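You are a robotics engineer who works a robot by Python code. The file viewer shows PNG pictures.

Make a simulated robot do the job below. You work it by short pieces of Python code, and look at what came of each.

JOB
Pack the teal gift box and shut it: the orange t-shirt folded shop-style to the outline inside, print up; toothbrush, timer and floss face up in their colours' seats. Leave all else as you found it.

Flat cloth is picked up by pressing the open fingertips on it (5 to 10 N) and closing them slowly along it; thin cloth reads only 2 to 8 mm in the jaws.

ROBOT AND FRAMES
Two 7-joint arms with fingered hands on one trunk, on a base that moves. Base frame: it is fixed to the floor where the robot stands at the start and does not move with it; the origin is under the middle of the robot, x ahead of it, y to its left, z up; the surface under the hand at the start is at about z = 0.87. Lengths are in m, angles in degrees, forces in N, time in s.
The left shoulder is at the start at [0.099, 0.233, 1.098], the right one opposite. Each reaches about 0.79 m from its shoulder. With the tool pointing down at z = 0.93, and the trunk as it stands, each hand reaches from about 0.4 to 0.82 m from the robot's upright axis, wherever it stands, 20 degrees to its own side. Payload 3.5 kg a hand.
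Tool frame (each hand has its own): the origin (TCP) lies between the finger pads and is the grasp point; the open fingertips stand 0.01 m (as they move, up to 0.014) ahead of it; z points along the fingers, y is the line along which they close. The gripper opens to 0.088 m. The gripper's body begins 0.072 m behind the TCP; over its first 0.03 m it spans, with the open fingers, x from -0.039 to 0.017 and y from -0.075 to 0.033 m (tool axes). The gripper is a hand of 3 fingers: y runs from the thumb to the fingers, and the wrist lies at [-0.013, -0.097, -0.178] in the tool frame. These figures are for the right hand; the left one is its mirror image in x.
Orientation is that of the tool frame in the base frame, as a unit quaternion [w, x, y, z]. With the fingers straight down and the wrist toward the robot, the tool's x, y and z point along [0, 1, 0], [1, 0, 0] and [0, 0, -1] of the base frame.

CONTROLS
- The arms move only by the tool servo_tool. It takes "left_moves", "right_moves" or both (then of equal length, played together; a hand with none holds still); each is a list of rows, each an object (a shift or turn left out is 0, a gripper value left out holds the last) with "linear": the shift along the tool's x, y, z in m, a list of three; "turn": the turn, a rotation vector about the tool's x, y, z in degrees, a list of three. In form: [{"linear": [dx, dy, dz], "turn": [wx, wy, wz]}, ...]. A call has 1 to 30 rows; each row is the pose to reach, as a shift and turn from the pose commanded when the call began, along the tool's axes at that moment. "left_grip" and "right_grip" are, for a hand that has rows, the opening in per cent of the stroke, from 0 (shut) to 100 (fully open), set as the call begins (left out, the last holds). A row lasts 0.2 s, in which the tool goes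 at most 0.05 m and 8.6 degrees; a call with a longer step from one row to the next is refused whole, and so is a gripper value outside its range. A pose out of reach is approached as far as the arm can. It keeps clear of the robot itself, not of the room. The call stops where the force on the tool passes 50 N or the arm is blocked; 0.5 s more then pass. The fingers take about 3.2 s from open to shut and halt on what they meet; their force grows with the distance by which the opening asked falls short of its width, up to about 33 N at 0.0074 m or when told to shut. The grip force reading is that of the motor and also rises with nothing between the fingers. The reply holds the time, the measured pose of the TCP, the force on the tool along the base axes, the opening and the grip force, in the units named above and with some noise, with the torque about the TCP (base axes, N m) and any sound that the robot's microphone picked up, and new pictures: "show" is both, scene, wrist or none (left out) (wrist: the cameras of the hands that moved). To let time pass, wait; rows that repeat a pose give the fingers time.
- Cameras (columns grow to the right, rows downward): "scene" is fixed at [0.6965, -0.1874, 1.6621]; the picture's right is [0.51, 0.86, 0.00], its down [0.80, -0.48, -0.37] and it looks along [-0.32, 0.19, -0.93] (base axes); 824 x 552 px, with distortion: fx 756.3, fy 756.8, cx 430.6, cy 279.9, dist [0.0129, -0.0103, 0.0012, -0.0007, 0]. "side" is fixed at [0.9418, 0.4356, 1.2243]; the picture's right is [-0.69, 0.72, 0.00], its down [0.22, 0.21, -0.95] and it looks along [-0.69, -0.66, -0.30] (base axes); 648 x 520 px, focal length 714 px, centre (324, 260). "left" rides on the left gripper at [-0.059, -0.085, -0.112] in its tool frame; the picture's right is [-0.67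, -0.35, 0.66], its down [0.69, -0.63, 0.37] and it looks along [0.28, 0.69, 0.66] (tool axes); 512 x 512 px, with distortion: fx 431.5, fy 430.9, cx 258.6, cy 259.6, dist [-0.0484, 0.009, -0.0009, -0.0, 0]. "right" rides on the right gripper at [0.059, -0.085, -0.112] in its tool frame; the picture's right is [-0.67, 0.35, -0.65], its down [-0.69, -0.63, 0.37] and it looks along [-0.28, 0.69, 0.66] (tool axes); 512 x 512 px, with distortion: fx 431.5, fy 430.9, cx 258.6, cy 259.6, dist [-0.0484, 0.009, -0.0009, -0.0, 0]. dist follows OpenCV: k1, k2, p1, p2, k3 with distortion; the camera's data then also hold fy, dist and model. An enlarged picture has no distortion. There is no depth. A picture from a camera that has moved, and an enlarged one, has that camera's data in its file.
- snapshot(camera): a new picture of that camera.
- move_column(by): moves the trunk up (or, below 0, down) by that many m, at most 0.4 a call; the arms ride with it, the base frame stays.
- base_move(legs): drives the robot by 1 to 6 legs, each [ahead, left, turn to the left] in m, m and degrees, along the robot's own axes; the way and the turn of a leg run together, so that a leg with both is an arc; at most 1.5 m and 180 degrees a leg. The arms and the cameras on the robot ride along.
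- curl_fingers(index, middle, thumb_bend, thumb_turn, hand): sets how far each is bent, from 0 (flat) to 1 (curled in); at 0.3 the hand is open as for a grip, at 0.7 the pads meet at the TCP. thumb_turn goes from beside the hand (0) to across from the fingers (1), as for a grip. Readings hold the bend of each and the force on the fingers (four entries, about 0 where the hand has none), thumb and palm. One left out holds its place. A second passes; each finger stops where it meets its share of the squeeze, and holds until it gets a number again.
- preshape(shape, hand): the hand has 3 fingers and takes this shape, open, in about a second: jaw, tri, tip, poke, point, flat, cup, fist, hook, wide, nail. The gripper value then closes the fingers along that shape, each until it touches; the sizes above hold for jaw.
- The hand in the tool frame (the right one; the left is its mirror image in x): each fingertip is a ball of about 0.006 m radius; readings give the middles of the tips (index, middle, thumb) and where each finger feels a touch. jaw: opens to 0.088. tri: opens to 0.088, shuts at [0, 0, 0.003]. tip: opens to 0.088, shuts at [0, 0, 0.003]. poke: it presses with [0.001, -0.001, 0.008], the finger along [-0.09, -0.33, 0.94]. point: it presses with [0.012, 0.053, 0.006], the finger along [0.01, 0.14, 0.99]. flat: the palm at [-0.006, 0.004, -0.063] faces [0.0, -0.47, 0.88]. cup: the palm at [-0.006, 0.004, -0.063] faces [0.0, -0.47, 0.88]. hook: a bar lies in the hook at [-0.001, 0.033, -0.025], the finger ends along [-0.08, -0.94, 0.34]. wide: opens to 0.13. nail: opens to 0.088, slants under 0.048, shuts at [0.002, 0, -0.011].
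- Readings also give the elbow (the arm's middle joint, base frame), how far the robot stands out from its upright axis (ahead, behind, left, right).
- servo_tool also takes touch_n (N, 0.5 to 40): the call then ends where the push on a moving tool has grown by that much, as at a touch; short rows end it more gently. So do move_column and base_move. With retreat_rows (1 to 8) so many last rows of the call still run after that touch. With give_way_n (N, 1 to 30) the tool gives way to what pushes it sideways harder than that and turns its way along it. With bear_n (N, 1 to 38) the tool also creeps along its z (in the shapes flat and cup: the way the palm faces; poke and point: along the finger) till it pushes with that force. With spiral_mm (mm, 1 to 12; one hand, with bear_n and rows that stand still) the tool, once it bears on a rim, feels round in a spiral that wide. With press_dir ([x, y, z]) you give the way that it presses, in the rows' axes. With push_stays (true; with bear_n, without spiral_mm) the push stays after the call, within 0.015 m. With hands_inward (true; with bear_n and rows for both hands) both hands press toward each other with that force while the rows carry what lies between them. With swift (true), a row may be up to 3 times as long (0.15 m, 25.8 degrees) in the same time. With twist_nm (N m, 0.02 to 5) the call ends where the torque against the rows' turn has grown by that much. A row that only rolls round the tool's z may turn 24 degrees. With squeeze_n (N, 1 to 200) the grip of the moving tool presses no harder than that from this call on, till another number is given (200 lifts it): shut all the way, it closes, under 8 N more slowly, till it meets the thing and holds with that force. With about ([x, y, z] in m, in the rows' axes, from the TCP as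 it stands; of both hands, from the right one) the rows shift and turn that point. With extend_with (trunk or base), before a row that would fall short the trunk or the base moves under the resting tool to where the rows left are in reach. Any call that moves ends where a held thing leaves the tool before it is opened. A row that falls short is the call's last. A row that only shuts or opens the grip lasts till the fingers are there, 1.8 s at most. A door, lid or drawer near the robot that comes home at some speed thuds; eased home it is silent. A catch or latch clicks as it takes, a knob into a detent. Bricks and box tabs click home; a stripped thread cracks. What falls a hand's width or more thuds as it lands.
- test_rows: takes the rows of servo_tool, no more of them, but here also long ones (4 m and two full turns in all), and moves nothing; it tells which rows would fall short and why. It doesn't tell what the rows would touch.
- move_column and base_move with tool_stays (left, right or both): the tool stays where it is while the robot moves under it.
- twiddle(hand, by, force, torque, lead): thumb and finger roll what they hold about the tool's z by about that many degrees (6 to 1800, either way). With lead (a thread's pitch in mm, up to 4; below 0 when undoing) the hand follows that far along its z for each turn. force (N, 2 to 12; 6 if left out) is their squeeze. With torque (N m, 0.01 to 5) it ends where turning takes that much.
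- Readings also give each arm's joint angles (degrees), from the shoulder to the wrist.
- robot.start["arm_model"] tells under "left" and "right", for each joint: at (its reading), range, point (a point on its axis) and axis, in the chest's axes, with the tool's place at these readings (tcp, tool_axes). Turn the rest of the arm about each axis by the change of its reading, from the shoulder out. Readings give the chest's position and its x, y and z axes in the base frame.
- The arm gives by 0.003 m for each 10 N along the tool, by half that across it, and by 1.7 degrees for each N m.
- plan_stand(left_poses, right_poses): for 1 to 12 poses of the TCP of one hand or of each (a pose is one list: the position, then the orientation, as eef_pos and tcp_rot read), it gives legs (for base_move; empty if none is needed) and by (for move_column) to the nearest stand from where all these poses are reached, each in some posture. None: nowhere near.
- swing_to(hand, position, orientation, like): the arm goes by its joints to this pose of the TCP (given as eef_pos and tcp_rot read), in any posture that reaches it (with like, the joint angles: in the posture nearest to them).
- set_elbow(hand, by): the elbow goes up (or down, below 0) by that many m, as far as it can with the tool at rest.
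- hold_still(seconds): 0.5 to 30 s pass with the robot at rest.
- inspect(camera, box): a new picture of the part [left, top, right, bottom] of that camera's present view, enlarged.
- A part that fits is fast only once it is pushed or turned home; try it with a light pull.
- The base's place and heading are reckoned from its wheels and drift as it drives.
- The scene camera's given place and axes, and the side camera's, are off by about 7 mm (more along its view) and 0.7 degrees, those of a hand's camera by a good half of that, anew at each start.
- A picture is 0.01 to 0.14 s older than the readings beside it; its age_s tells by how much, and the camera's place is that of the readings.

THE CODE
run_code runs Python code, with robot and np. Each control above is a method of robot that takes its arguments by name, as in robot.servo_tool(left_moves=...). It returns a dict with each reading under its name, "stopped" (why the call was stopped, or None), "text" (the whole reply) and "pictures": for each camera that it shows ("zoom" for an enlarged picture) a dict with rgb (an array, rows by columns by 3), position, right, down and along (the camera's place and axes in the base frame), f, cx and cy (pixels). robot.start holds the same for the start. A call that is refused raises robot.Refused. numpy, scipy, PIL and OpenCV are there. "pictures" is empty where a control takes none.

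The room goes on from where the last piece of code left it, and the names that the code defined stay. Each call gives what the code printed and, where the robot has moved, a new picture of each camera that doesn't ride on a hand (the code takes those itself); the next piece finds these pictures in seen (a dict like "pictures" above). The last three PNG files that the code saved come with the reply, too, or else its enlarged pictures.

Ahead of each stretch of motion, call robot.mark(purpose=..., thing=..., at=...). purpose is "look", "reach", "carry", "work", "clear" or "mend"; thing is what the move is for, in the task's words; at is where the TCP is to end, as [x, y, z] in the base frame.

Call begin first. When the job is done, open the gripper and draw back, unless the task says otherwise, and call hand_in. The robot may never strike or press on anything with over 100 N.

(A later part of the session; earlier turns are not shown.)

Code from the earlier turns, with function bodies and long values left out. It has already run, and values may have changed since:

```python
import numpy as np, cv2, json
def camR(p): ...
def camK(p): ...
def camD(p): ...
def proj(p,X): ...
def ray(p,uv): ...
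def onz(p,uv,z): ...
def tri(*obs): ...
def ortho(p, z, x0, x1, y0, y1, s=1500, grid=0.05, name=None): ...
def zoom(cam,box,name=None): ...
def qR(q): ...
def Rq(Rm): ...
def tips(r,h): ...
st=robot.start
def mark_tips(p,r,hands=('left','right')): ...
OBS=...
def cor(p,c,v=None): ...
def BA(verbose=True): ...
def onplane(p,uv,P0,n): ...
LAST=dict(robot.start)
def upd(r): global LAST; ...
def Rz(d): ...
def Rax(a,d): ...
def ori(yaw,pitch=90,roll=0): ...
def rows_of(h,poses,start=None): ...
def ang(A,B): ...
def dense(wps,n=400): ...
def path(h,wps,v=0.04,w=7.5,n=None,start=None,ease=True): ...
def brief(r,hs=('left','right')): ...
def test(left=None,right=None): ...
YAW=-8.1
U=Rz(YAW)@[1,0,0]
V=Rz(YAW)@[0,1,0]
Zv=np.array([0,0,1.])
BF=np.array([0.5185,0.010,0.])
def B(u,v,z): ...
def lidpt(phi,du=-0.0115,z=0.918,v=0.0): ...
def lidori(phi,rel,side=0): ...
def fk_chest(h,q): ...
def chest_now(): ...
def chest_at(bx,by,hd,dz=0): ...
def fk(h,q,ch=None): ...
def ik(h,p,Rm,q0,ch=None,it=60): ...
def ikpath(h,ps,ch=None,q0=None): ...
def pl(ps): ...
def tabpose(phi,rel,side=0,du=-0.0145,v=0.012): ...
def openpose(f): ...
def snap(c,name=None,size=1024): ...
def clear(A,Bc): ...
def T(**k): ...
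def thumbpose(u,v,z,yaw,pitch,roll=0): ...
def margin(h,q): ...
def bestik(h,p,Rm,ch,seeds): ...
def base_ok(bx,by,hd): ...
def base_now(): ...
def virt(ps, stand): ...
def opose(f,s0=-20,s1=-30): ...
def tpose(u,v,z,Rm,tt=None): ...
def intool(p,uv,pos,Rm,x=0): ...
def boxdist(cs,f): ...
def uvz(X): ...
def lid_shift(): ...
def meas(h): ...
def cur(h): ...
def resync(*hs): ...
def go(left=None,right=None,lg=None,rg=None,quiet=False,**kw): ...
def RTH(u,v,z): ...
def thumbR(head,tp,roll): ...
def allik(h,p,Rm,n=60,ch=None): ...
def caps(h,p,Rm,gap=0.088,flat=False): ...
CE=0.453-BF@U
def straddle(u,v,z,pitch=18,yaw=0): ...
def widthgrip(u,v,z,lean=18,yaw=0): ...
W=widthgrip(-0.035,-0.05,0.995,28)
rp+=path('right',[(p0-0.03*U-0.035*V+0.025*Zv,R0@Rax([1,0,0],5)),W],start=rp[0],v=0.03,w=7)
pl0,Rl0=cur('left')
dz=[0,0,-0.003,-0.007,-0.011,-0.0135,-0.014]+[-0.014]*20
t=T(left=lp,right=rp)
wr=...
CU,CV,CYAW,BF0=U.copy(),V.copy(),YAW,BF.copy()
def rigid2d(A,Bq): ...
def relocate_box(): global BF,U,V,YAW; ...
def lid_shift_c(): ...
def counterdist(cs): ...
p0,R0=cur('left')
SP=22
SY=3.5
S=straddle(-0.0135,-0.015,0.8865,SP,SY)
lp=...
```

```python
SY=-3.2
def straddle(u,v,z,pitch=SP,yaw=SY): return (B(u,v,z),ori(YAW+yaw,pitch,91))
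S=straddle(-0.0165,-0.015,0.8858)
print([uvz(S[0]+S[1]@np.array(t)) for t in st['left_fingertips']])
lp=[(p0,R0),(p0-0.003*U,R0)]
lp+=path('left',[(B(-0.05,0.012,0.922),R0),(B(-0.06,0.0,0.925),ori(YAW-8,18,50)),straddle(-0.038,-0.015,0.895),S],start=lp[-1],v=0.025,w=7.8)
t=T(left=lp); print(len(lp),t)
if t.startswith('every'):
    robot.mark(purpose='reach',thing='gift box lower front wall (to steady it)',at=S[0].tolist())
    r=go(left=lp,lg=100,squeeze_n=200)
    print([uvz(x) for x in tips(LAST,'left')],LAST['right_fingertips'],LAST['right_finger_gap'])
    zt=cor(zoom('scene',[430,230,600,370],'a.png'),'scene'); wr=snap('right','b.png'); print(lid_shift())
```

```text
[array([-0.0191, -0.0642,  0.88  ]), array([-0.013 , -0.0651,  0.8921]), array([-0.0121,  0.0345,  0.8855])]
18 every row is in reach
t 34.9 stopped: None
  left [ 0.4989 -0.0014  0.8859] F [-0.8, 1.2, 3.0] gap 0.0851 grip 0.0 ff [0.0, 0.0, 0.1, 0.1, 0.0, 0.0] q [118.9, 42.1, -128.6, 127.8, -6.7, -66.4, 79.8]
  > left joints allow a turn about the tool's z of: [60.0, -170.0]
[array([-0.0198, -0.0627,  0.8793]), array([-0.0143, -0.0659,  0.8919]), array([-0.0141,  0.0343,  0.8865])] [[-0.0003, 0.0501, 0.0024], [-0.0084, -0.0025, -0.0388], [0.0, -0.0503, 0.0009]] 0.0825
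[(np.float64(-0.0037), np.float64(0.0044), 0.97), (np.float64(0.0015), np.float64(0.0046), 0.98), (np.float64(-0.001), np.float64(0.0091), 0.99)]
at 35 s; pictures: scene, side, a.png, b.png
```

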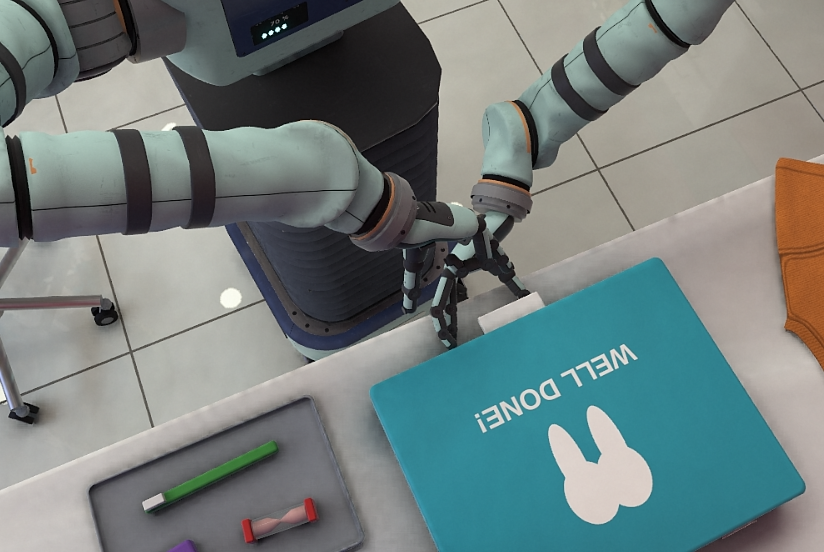

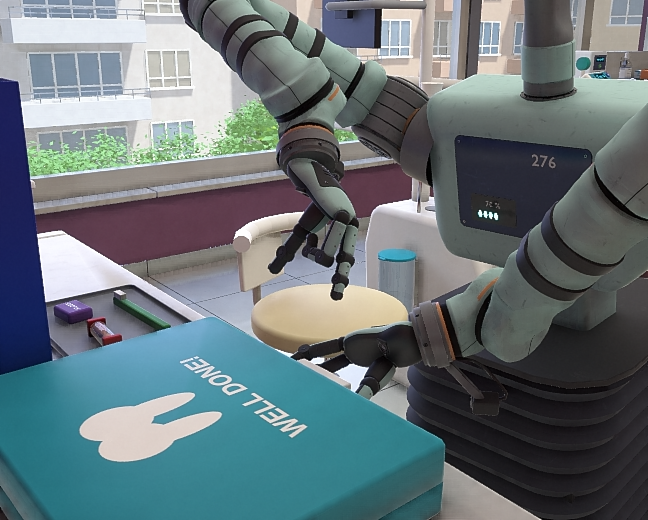

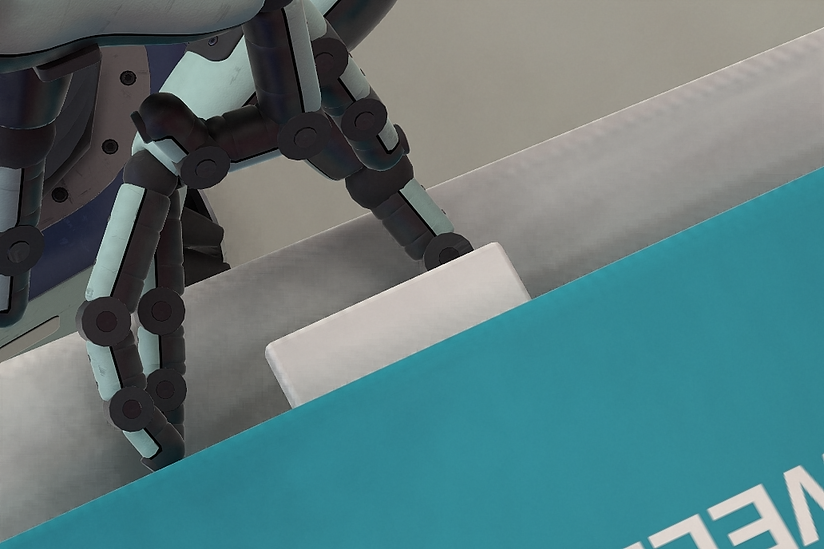

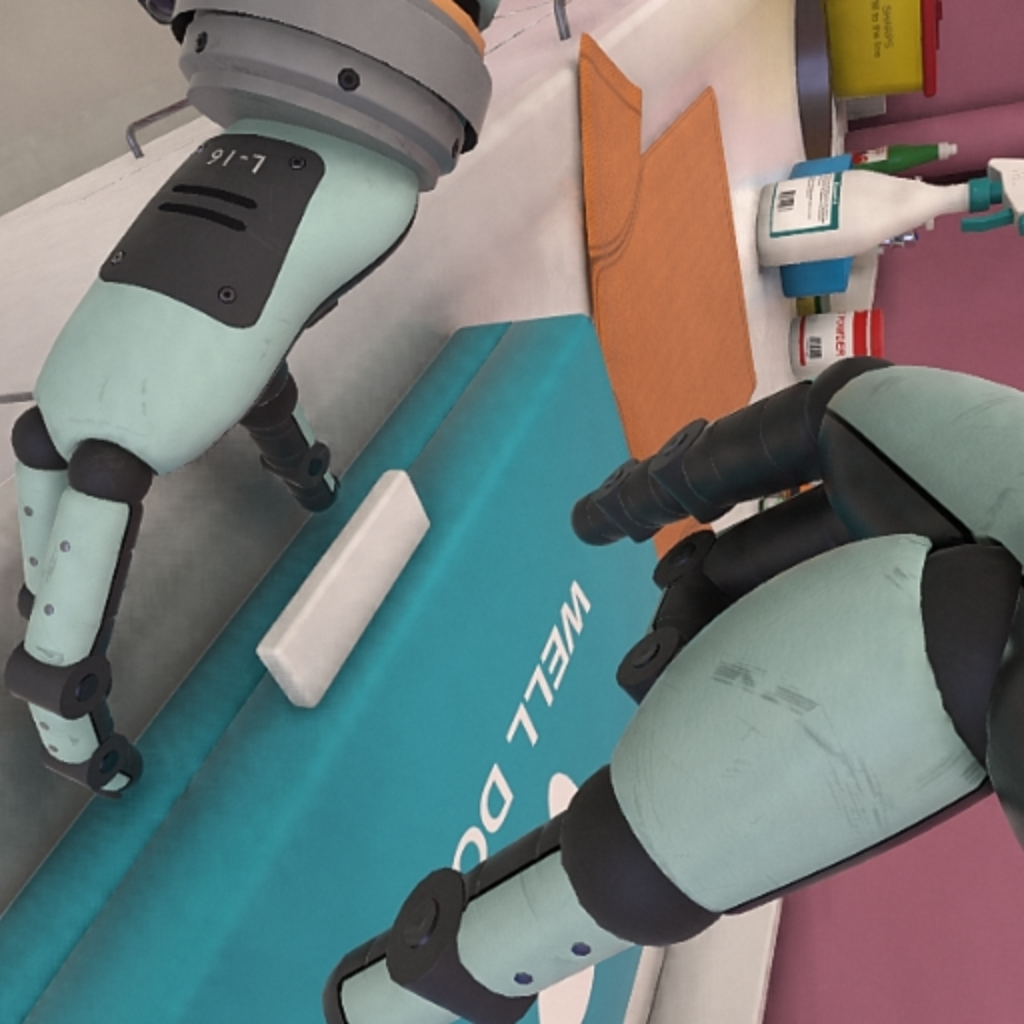

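```python
a=onz(zt,(265,346),0.921); b=onz(zt,(498,241),0.921); print(uvz(a),uvz(b))
wr_raw=robot.snapshot(camera='right')['pictures']['right']
OBS+=[('right',wr_raw,np.array([257/2,652/2]),a,.003),('right',wr_raw,np.array([402/2,469/2]),b,.003)]
print(proj(wr,[a,b])*2)
TABV=(uvz(a)[1]+uvz(b)[1])/2
for lean in (25,28):
    G=widthgrip(-0.0115,TABV,0.9185,lean); G=(G[0]-G[1]@[0,0,0.0005],G[1])
    rp=path('right',[widthgrip(-0.0115-0.035*np.tan(np.radians(lean)),TABV,0.9185+0.035,lean),G],v=0.02)
    print(lean,len(rp),T(right=rp),[uvz(G[0]+G[1]@np.array(t)) for t in LAST['right_fingertips']])
    print(clear(caps('left',*cur('left')),[c for c in caps('right',*G,gap=0.088) if c[0]!='middle']))
```

```text
[-0.0207 -0.0331  0.921 ] [-0.0204  0.0362  0.921 ]
[[278.8807 649.7114]
 [406.0471 469.9069]]
25 8 every row is in reach [array([-0.0104,  0.0516,  0.9169]), array([-0.0205, -0.001 ,  0.9577]), array([-0.0113, -0.0488,  0.9181])]
[(('middle', 'thumb'), np.float64(0.011)), (('thumb', 'index'), np.float64(0.017)), (('index', 'thumb'), np.float64(0.026))]
28 8 every row is in reach [array([-0.0103,  0.0517,  0.917 ]), array([-0.0225, -0.001 ,  0.9571]), array([-0.0113, -0.0488,  0.9181])]
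[(('middle', 'thumb'), np.float64(0.011)), (('thumb', 'index'), np.float64(0.017)), (('index', 'thumb'), np.float64(0.026))]
at 35 s; pictures: scene, side
```

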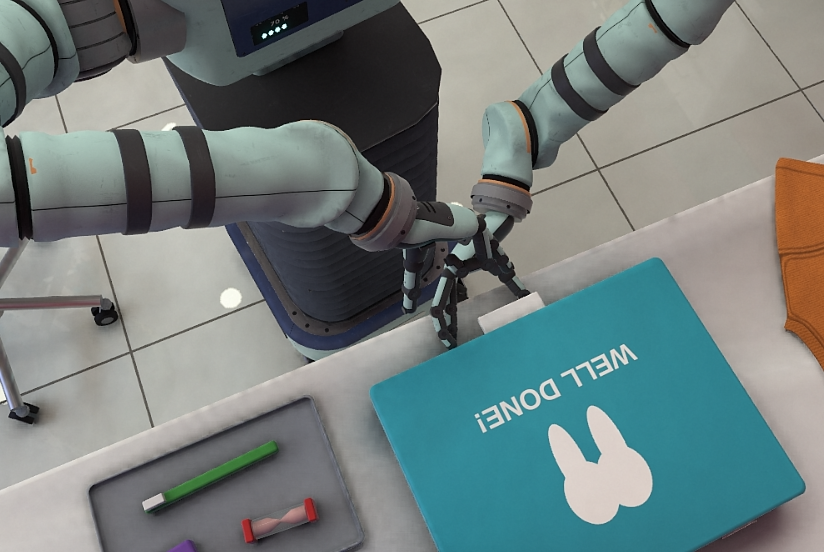

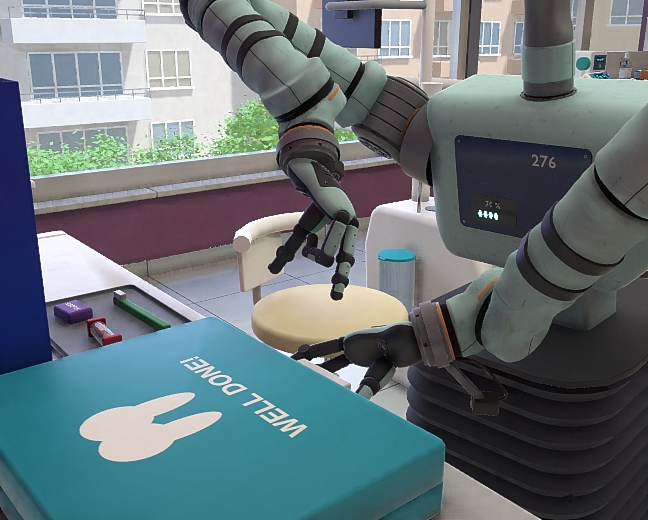

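```python
OBS=OBS[:-2]
lean=26
G=widthgrip(-0.0128,TABV,0.9205,lean)
rp=path('right',[widthgrip(-0.0128-0.035*np.tan(np.radians(lean)),TABV,0.9205+0.035,lean),G],v=0.022)
robot.mark(purpose='reach',thing='gift box lid tab',at=G[0].tolist())
r=go(right=rp)
r=go(right=[cur('right')],rg=0,squeeze_n=22)
print([uvz(x) for x in tips(LAST,'right')],LAST['right_fingertips'])
wr=snap('right','b.png'); wl=snap('left','a.png')
```

```text
t 36.8 stopped: None
  right [0.5063 0.0149 0.9212] F [-2.2, 0.7, 1.7] gap 0.0825 grip 0.0 ff [0.0, 0.1, 0.0, 0.0, 0.0, 0.0] q [128.5, 47.3, -114.4, 115.1, -130.0, 26.2, -155.4]
  > right joints allow a turn about the tool's z of: [30.0, 0.0]
t 38.7 stopped: None
  right [0.5059 0.0144 0.9208] F [-2.3, 0.0, 2.0] gap 0.0669 grip 22.1 ff [19.8, 0.0, 0.0, 0.0, 20.7, 0.1] q [128.4, 47.4, -114.3, 115.2, -130.2, 26.3, -155.3]
  > right_touch: [[0.0002, 0.0347, 0.0029], -, [-0.0002, -0.0348, 0.0023]]
  > right joints allow a turn about the tool's z of: [30.0, 0.0]
[array([-0.0096,  0.0384,  0.9167]), array([-0.0248, -0.0017,  0.964 ]), array([-0.0111, -0.0377,  0.9168])] [[-0.0003, 0.0369, 0.0047], [-0.0077, -0.0033, -0.0444], [0.0008, -0.0392, 0.004]]
at 39 s; pictures: scene, side, b.png, a.png
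```

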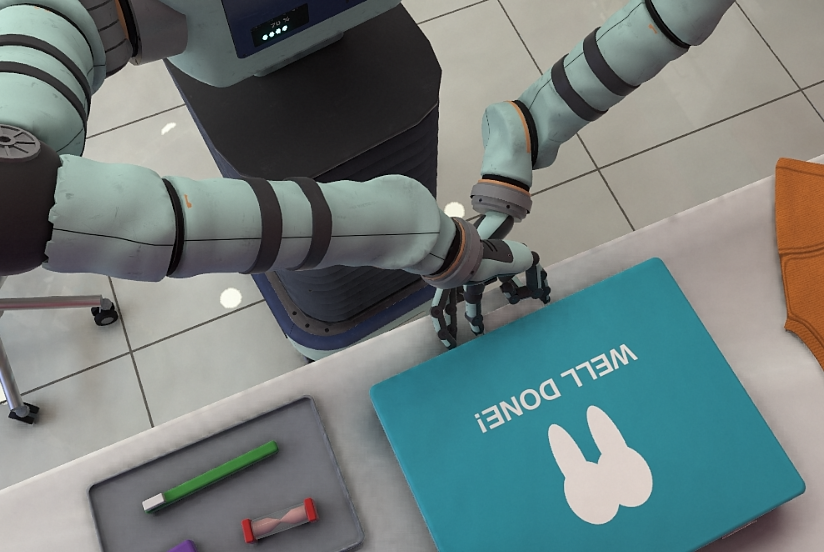

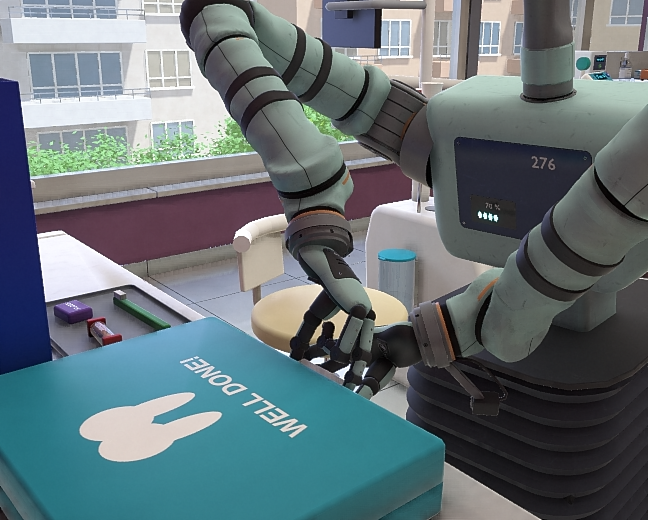

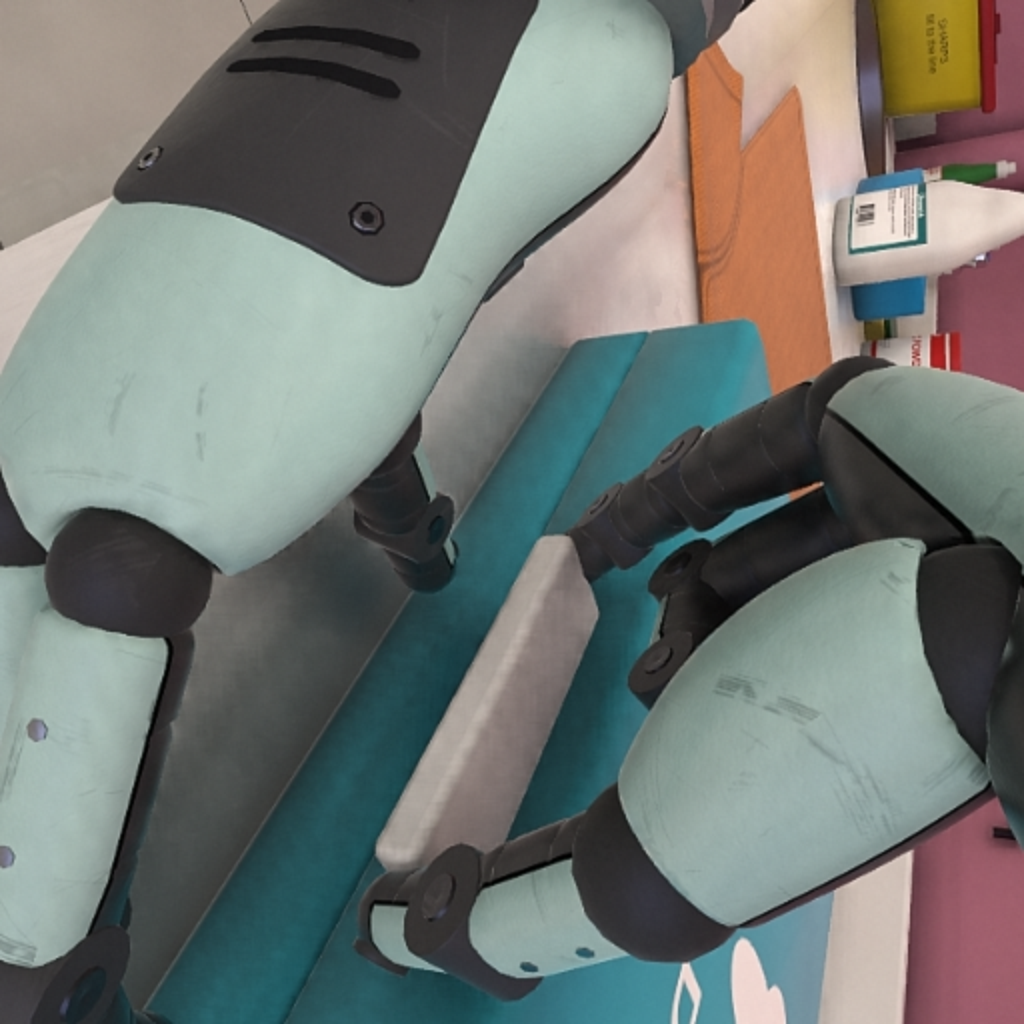

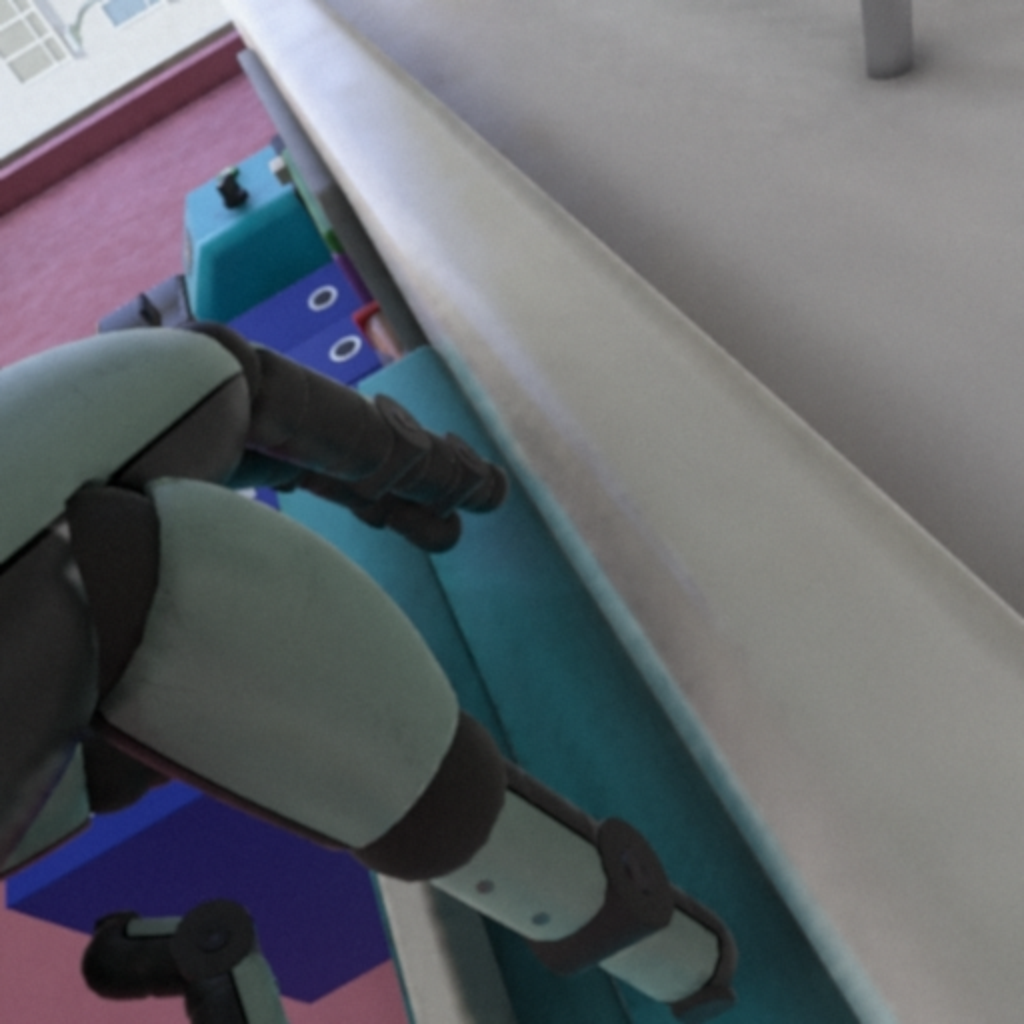

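```python
p0,R0=cur('left')
robot.mark(purpose='work',thing='gift box (steady its lower half)',at=(p0+0.019*U).tolist())
r=go(left=[(p0+d*U,R0) for d in (0.006,0.011,0.015,0.018,0.019)])
brief(r,['right'])
print([uvz(x) for x in tips(LAST,'left')],[uvz(x) for x in tips(LAST,'right')],lid_shift())
wr=snap('right','b.png'); wl=snap('left','a.png')
```

```text
t 40.1 stopped: None
  left [ 0.5139 -0.0031  0.8853] F [-11.6, 2.0, 2.2] gap 0.0816 grip 0.0 ff [0.0, 4.3, 0.0, 0.0, 7.6, 0.0] q [120.1, 41.5, -129.2, 125.0, -8.0, -63.5, 81.1]
  > left_touch: [-, [0.0129, 0.0531, 0.0089], [0.0039, -0.056, 0.0047]]
  > right_touch: [[-0.0028, 0.0355, 0.003], -, [-0.0028, -0.0348, 0.0017]]
  > left joints allow a turn about the tool's z of: [70.0, -170.0]
t 40.1 stopped: None
  right [0.5092 0.0138 0.92  ] F [8.4, 0.3, 1.3] gap 0.0673 grip 22.1 ff [20.9, 0.0, 0.1, 0.0, 20.1, 0.0] q [128.1, 47.3, -114.4, 114.7, -130.3, 26.1, -155.4]
  > left_touch: [-, [0.0129, 0.0531, 0.0089], [0.0039, -0.056, 0.0047]]
  > right_touch: [[-0.0028, 0.0355, 0.003], -, [-0.0028, -0.0348, 0.0017]]
  > left joints allow a turn about the tool's z of: [70.0, -170.0]
[array([-0.0047, -0.0628,  0.8786]), array([ 0.0008, -0.066 ,  0.8911]), array([0.0021, 0.0358, 0.8863])] [array([-0.0054,  0.0394,  0.918 ]), array([-0.0244, -0.0006,  0.967 ]), array([-0.005 , -0.0364,  0.9183])] [(np.float64(0.0023), np.float64(0.0051), 0.96), (np.float64(0.0083), np.float64(0.0053), 0.98), (np.float64(0.0053), np.float64(0.0106), 0.99)]
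at 41 s; pictures: scene, side, b.png, a.png
```

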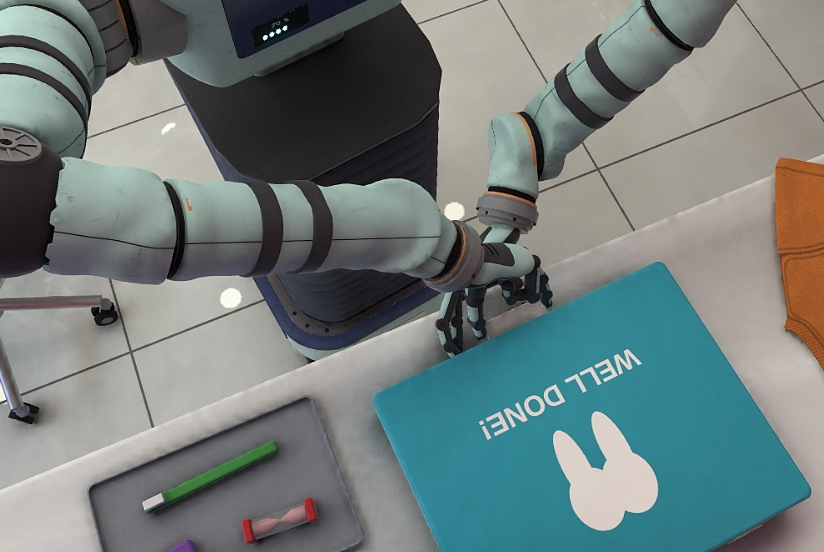

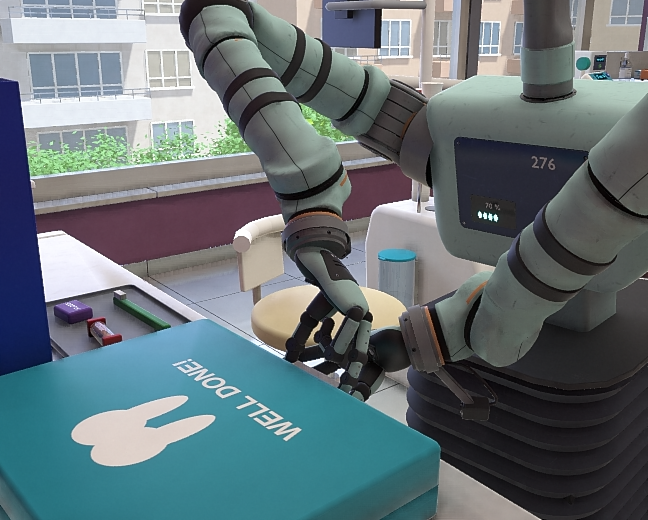

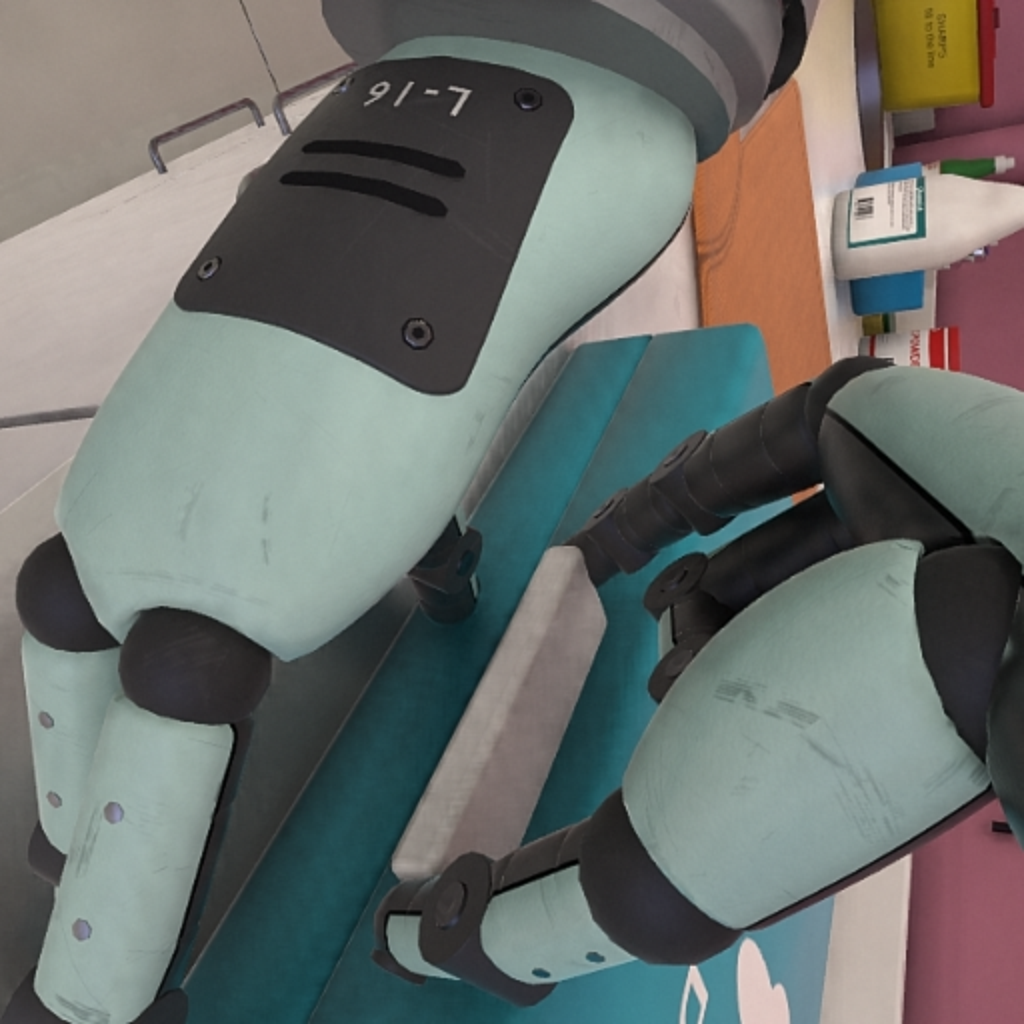

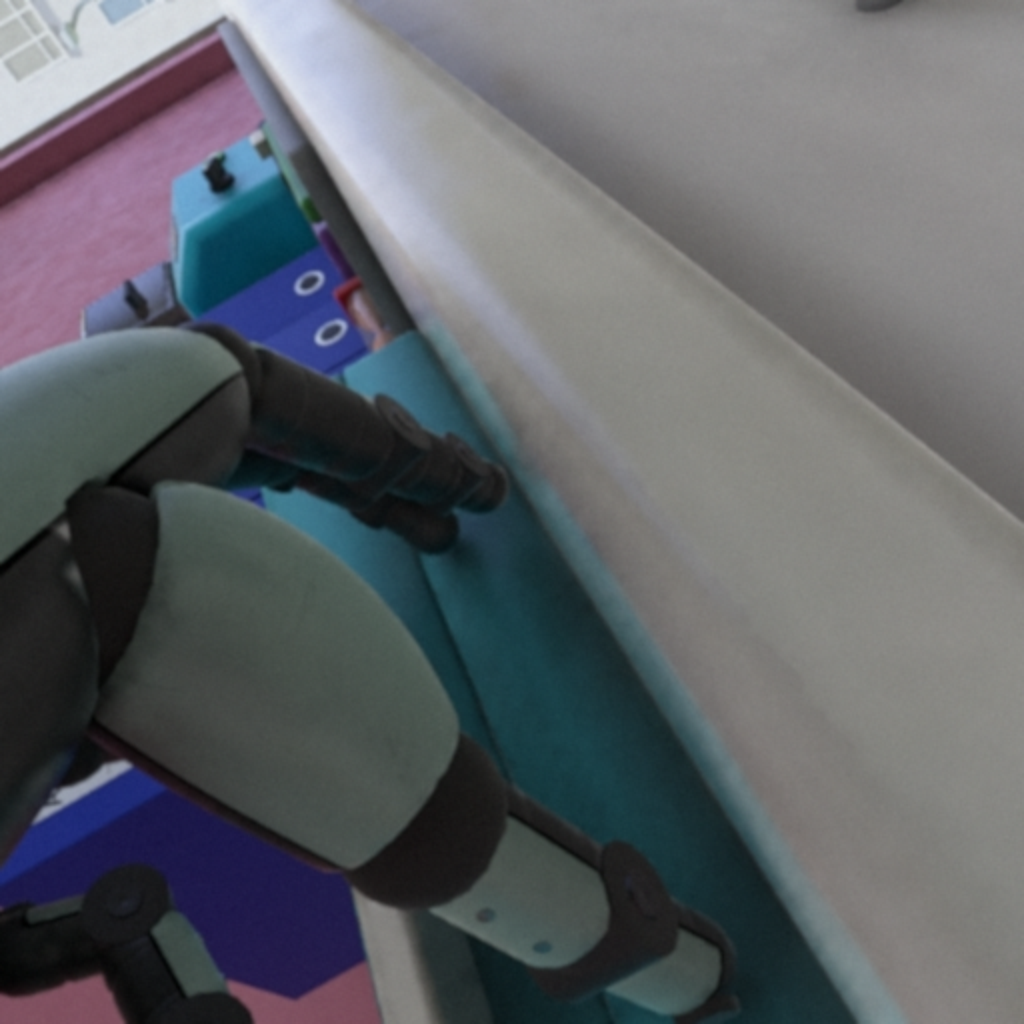

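```python
p0,R0=cur('right')
rp=[(p0+dz*Zv+(0.09*dz+dz*dz/0.56)*U,R0) for dz in (0.002,0.005,0.008,0.011,0.015,0.018,0.020)]
robot.mark(purpose='work',thing='gift box lid',at=rp[-1][0].tolist())
r=go(right=rp)
brief(r,['left'])
print([uvz(x) for x in tips(LAST,'left')],[uvz(x) for x in tips(LAST,'right')])
wr=snap('right','b.png'); wl=snap('left','a.png')
```

```text
t 42.5 stopped: None
  right [0.5127 0.0131 0.9369] F [11.8, 0.1, -9.7] gap 0.0678 grip 22.5 ff [20.5, 0.0, 0.0, 0.0, 20.3, 0.0] q [134.7, 46.3, -119.6, 113.9, -124.3, 20.5, -154.4]
  > left_touch: [-, [0.0128, 0.0548, 0.0086], [0.0041, -0.0563, 0.0056]]
  > right_touch: [[-0.0013, 0.0353, 0.0032], -, [-0.0013, -0.0353, 0.0017]]
  > right joints allow a turn about the tool's z of: [30.0, 0.0]
t 42.5 stopped: None
  left [ 0.514  -0.0029  0.8864] F [-11.5, 2.6, 5.4] gap 0.0814 grip 0.1 ff [0.1, 4.3, 0.1, 0.1, 7.1, 0.1] q [120.4, 41.5, -129.2, 125.3, -7.4, -64.0, 80.9]
  > left_touch: [-, [0.0128, 0.0548, 0.0086], [0.0041, -0.0563, 0.0056]]
  > right_touch: [[-0.0013, 0.0353, 0.0032], -, [-0.0013, -0.0353, 0.0017]]
  > right joints allow a turn about the tool's z of: [30.0, 0.0]
[array([-0.0045, -0.0626,  0.8796]), array([ 0.0012, -0.0664,  0.8923]), array([0.0016, 0.0359, 0.8858])] [array([-0.0026,  0.0386,  0.9335]), array([-0.0207, -0.0009,  0.984 ]), array([-0.0028, -0.0374,  0.9347])]
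at 43 s; pictures: scene, side, b.png, a.png
```

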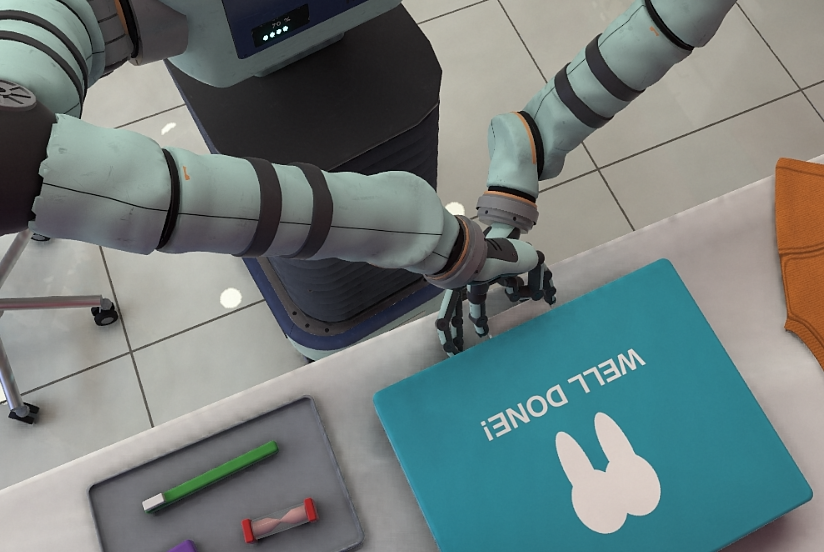

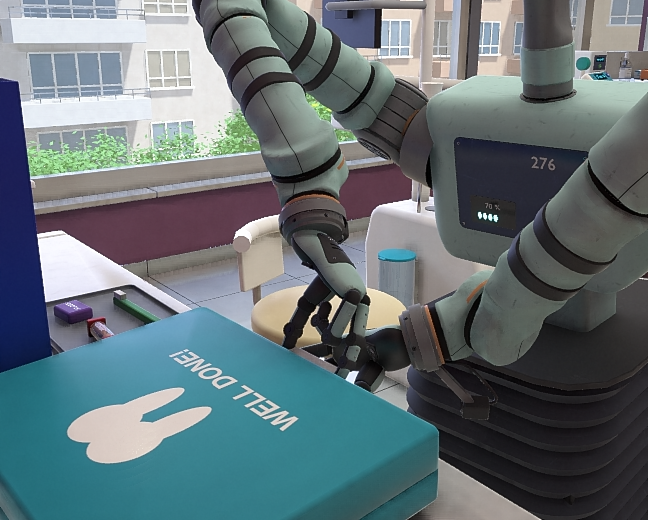

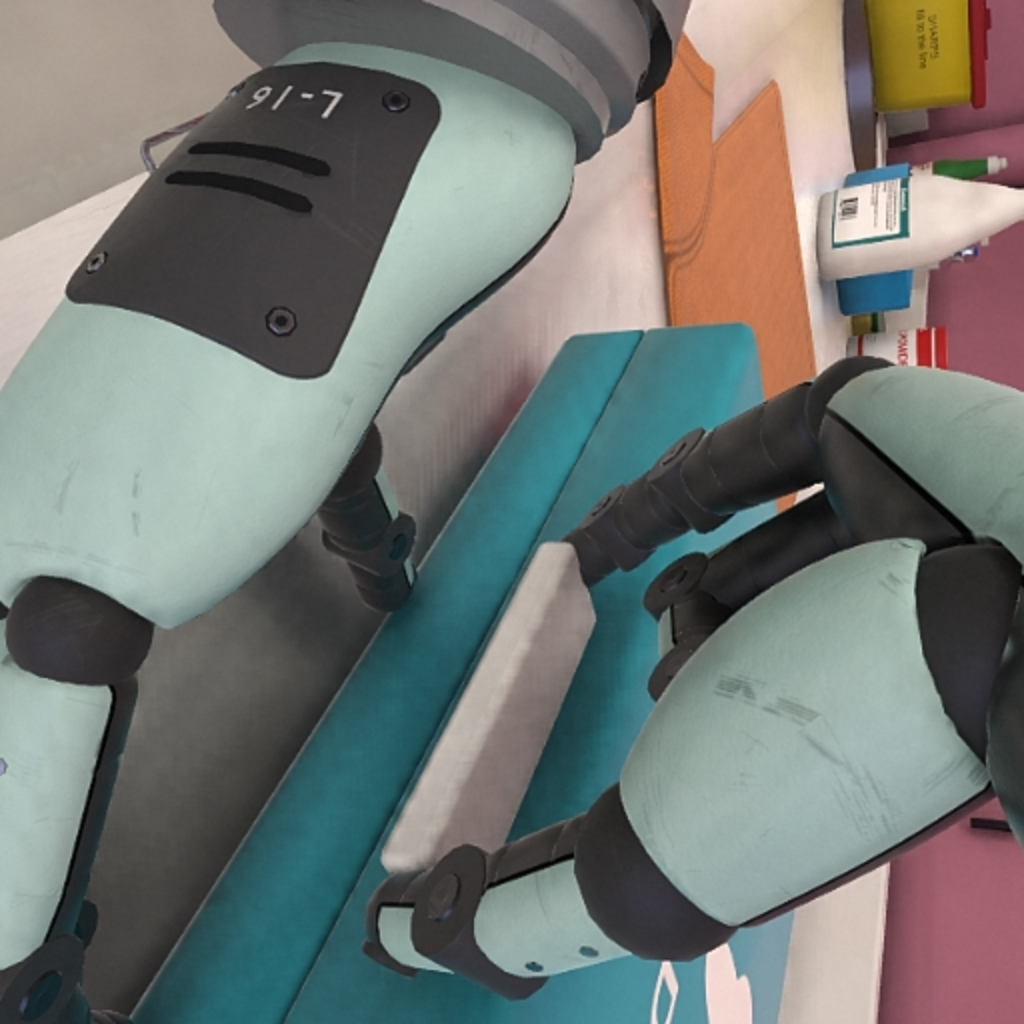

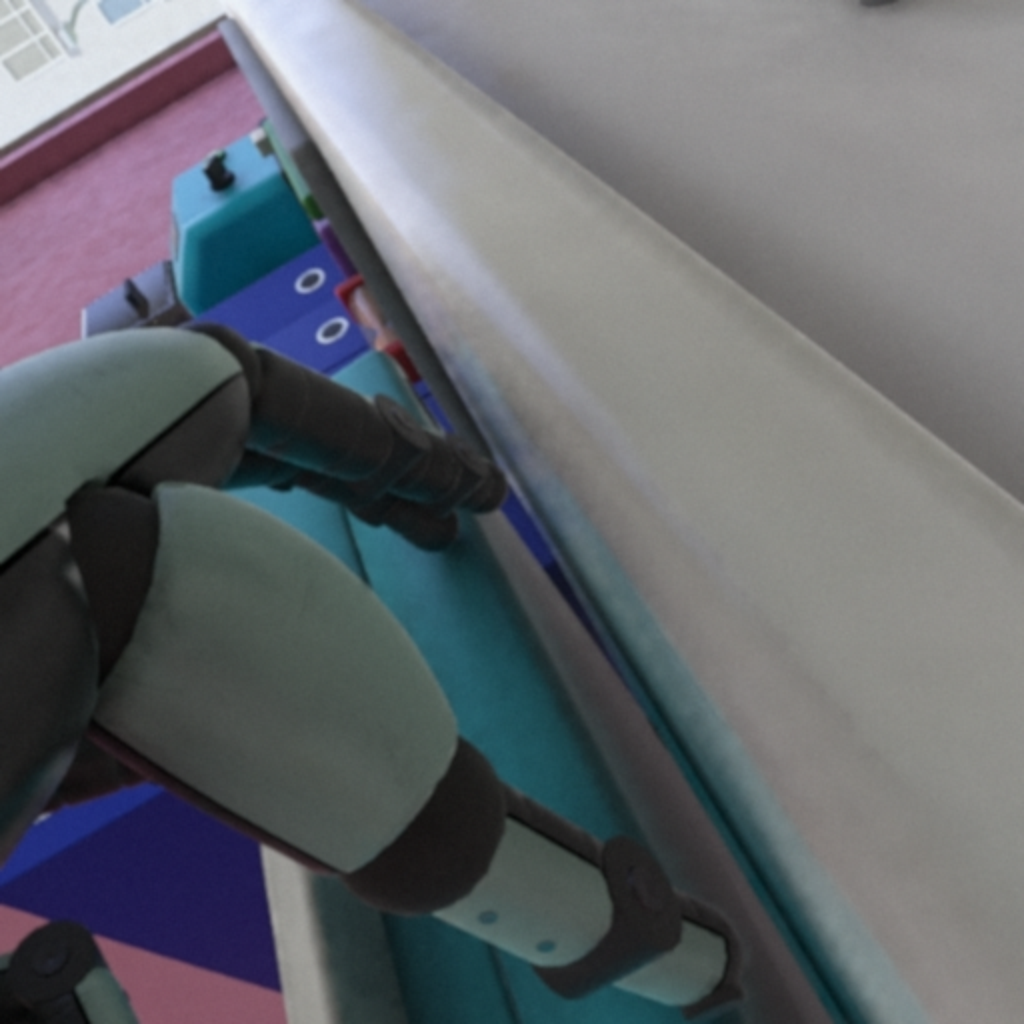

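```python
pr,Rr=cur('right'); pl_,Rl=cur('left')
robot.mark(purpose='mend',thing='gift box (set it flat, turn the pads to its wall)',at=G[0].tolist())
rp=[(G[0]+dz*Zv+(0.09*dz+dz*dz/0.56)*U,Rr) for dz in (0.018,0.012,0.006,0.002,0.0)]
lp=[(pl_-d*U,Rl) for d in (0.004,0.008,0.011,0.013,0.014)]
r=go(left=lp,right=rp)
r=upd(robot.preshape(shape='wide',hand='left')); print(r['left_fingertips'],r['left_finger_gap'],r['left_finger forces'])
print([uvz(x) for x in tips(LAST,'left')],[uvz(x) for x in tips(LAST,'right')],lid_shift())
wr=snap('right','b.png'); wl=snap('left','a.png')
```

```text
t 44.5 stopped: None
  left [ 0.5039 -0.0013  0.8854] F [1.1, 1.4, 1.3] gap 0.0796 grip 0.0 ff [0.1, 0.0, 0.0, 0.0, 0.0, 0.1] q [119.6, 42.1, -128.9, 127.1, -7.2, -65.5, 80.2]
  right [0.5063 0.0152 0.9212] F [1.2, 0.1, 2.7] gap 0.0651 grip 22.1 ff [21.5, 0.0, 0.0, 0.0, 20.9, 0.1] q [130.6, 46.3, -117.0, 115.0, -131.1, 23.8, -151.8]
  > right_touch: [[0.0001, 0.0344, 0.0032], -, [0.0012, -0.0349, 0.0015]]
  > left joints allow a turn about the tool's z of: [60.0, -170.0]
  > right joints allow a turn about the tool's z of: [30.0, 0.0]
[[-0.0049, 0.07, -0.0114], [0.0093, 0.07, -0.0103], [0.0011, -0.0705, -0.012]] 0.1283 [0.1, 0.0, 0.1, 0.1, 0.0, 0.0]
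[array([-0.0291, -0.0836,  0.8843]), array([-0.0228, -0.0842,  0.8971]), array([-0.0193,  0.0565,  0.8926])] [array([-0.0103,  0.0403,  0.918 ]), array([-0.0276,  0.0007,  0.9682]), array([-0.0117, -0.0356,  0.9182])] [(np.float64(-0.0038), np.float64(0.006), 0.97), (np.float64(0.0014), np.float64(0.0062), 0.98), (np.float64(-0.0011), np.float64(0.0107), 0.99)]
at 45 s; pictures: scene, side, b.png, a.png
```

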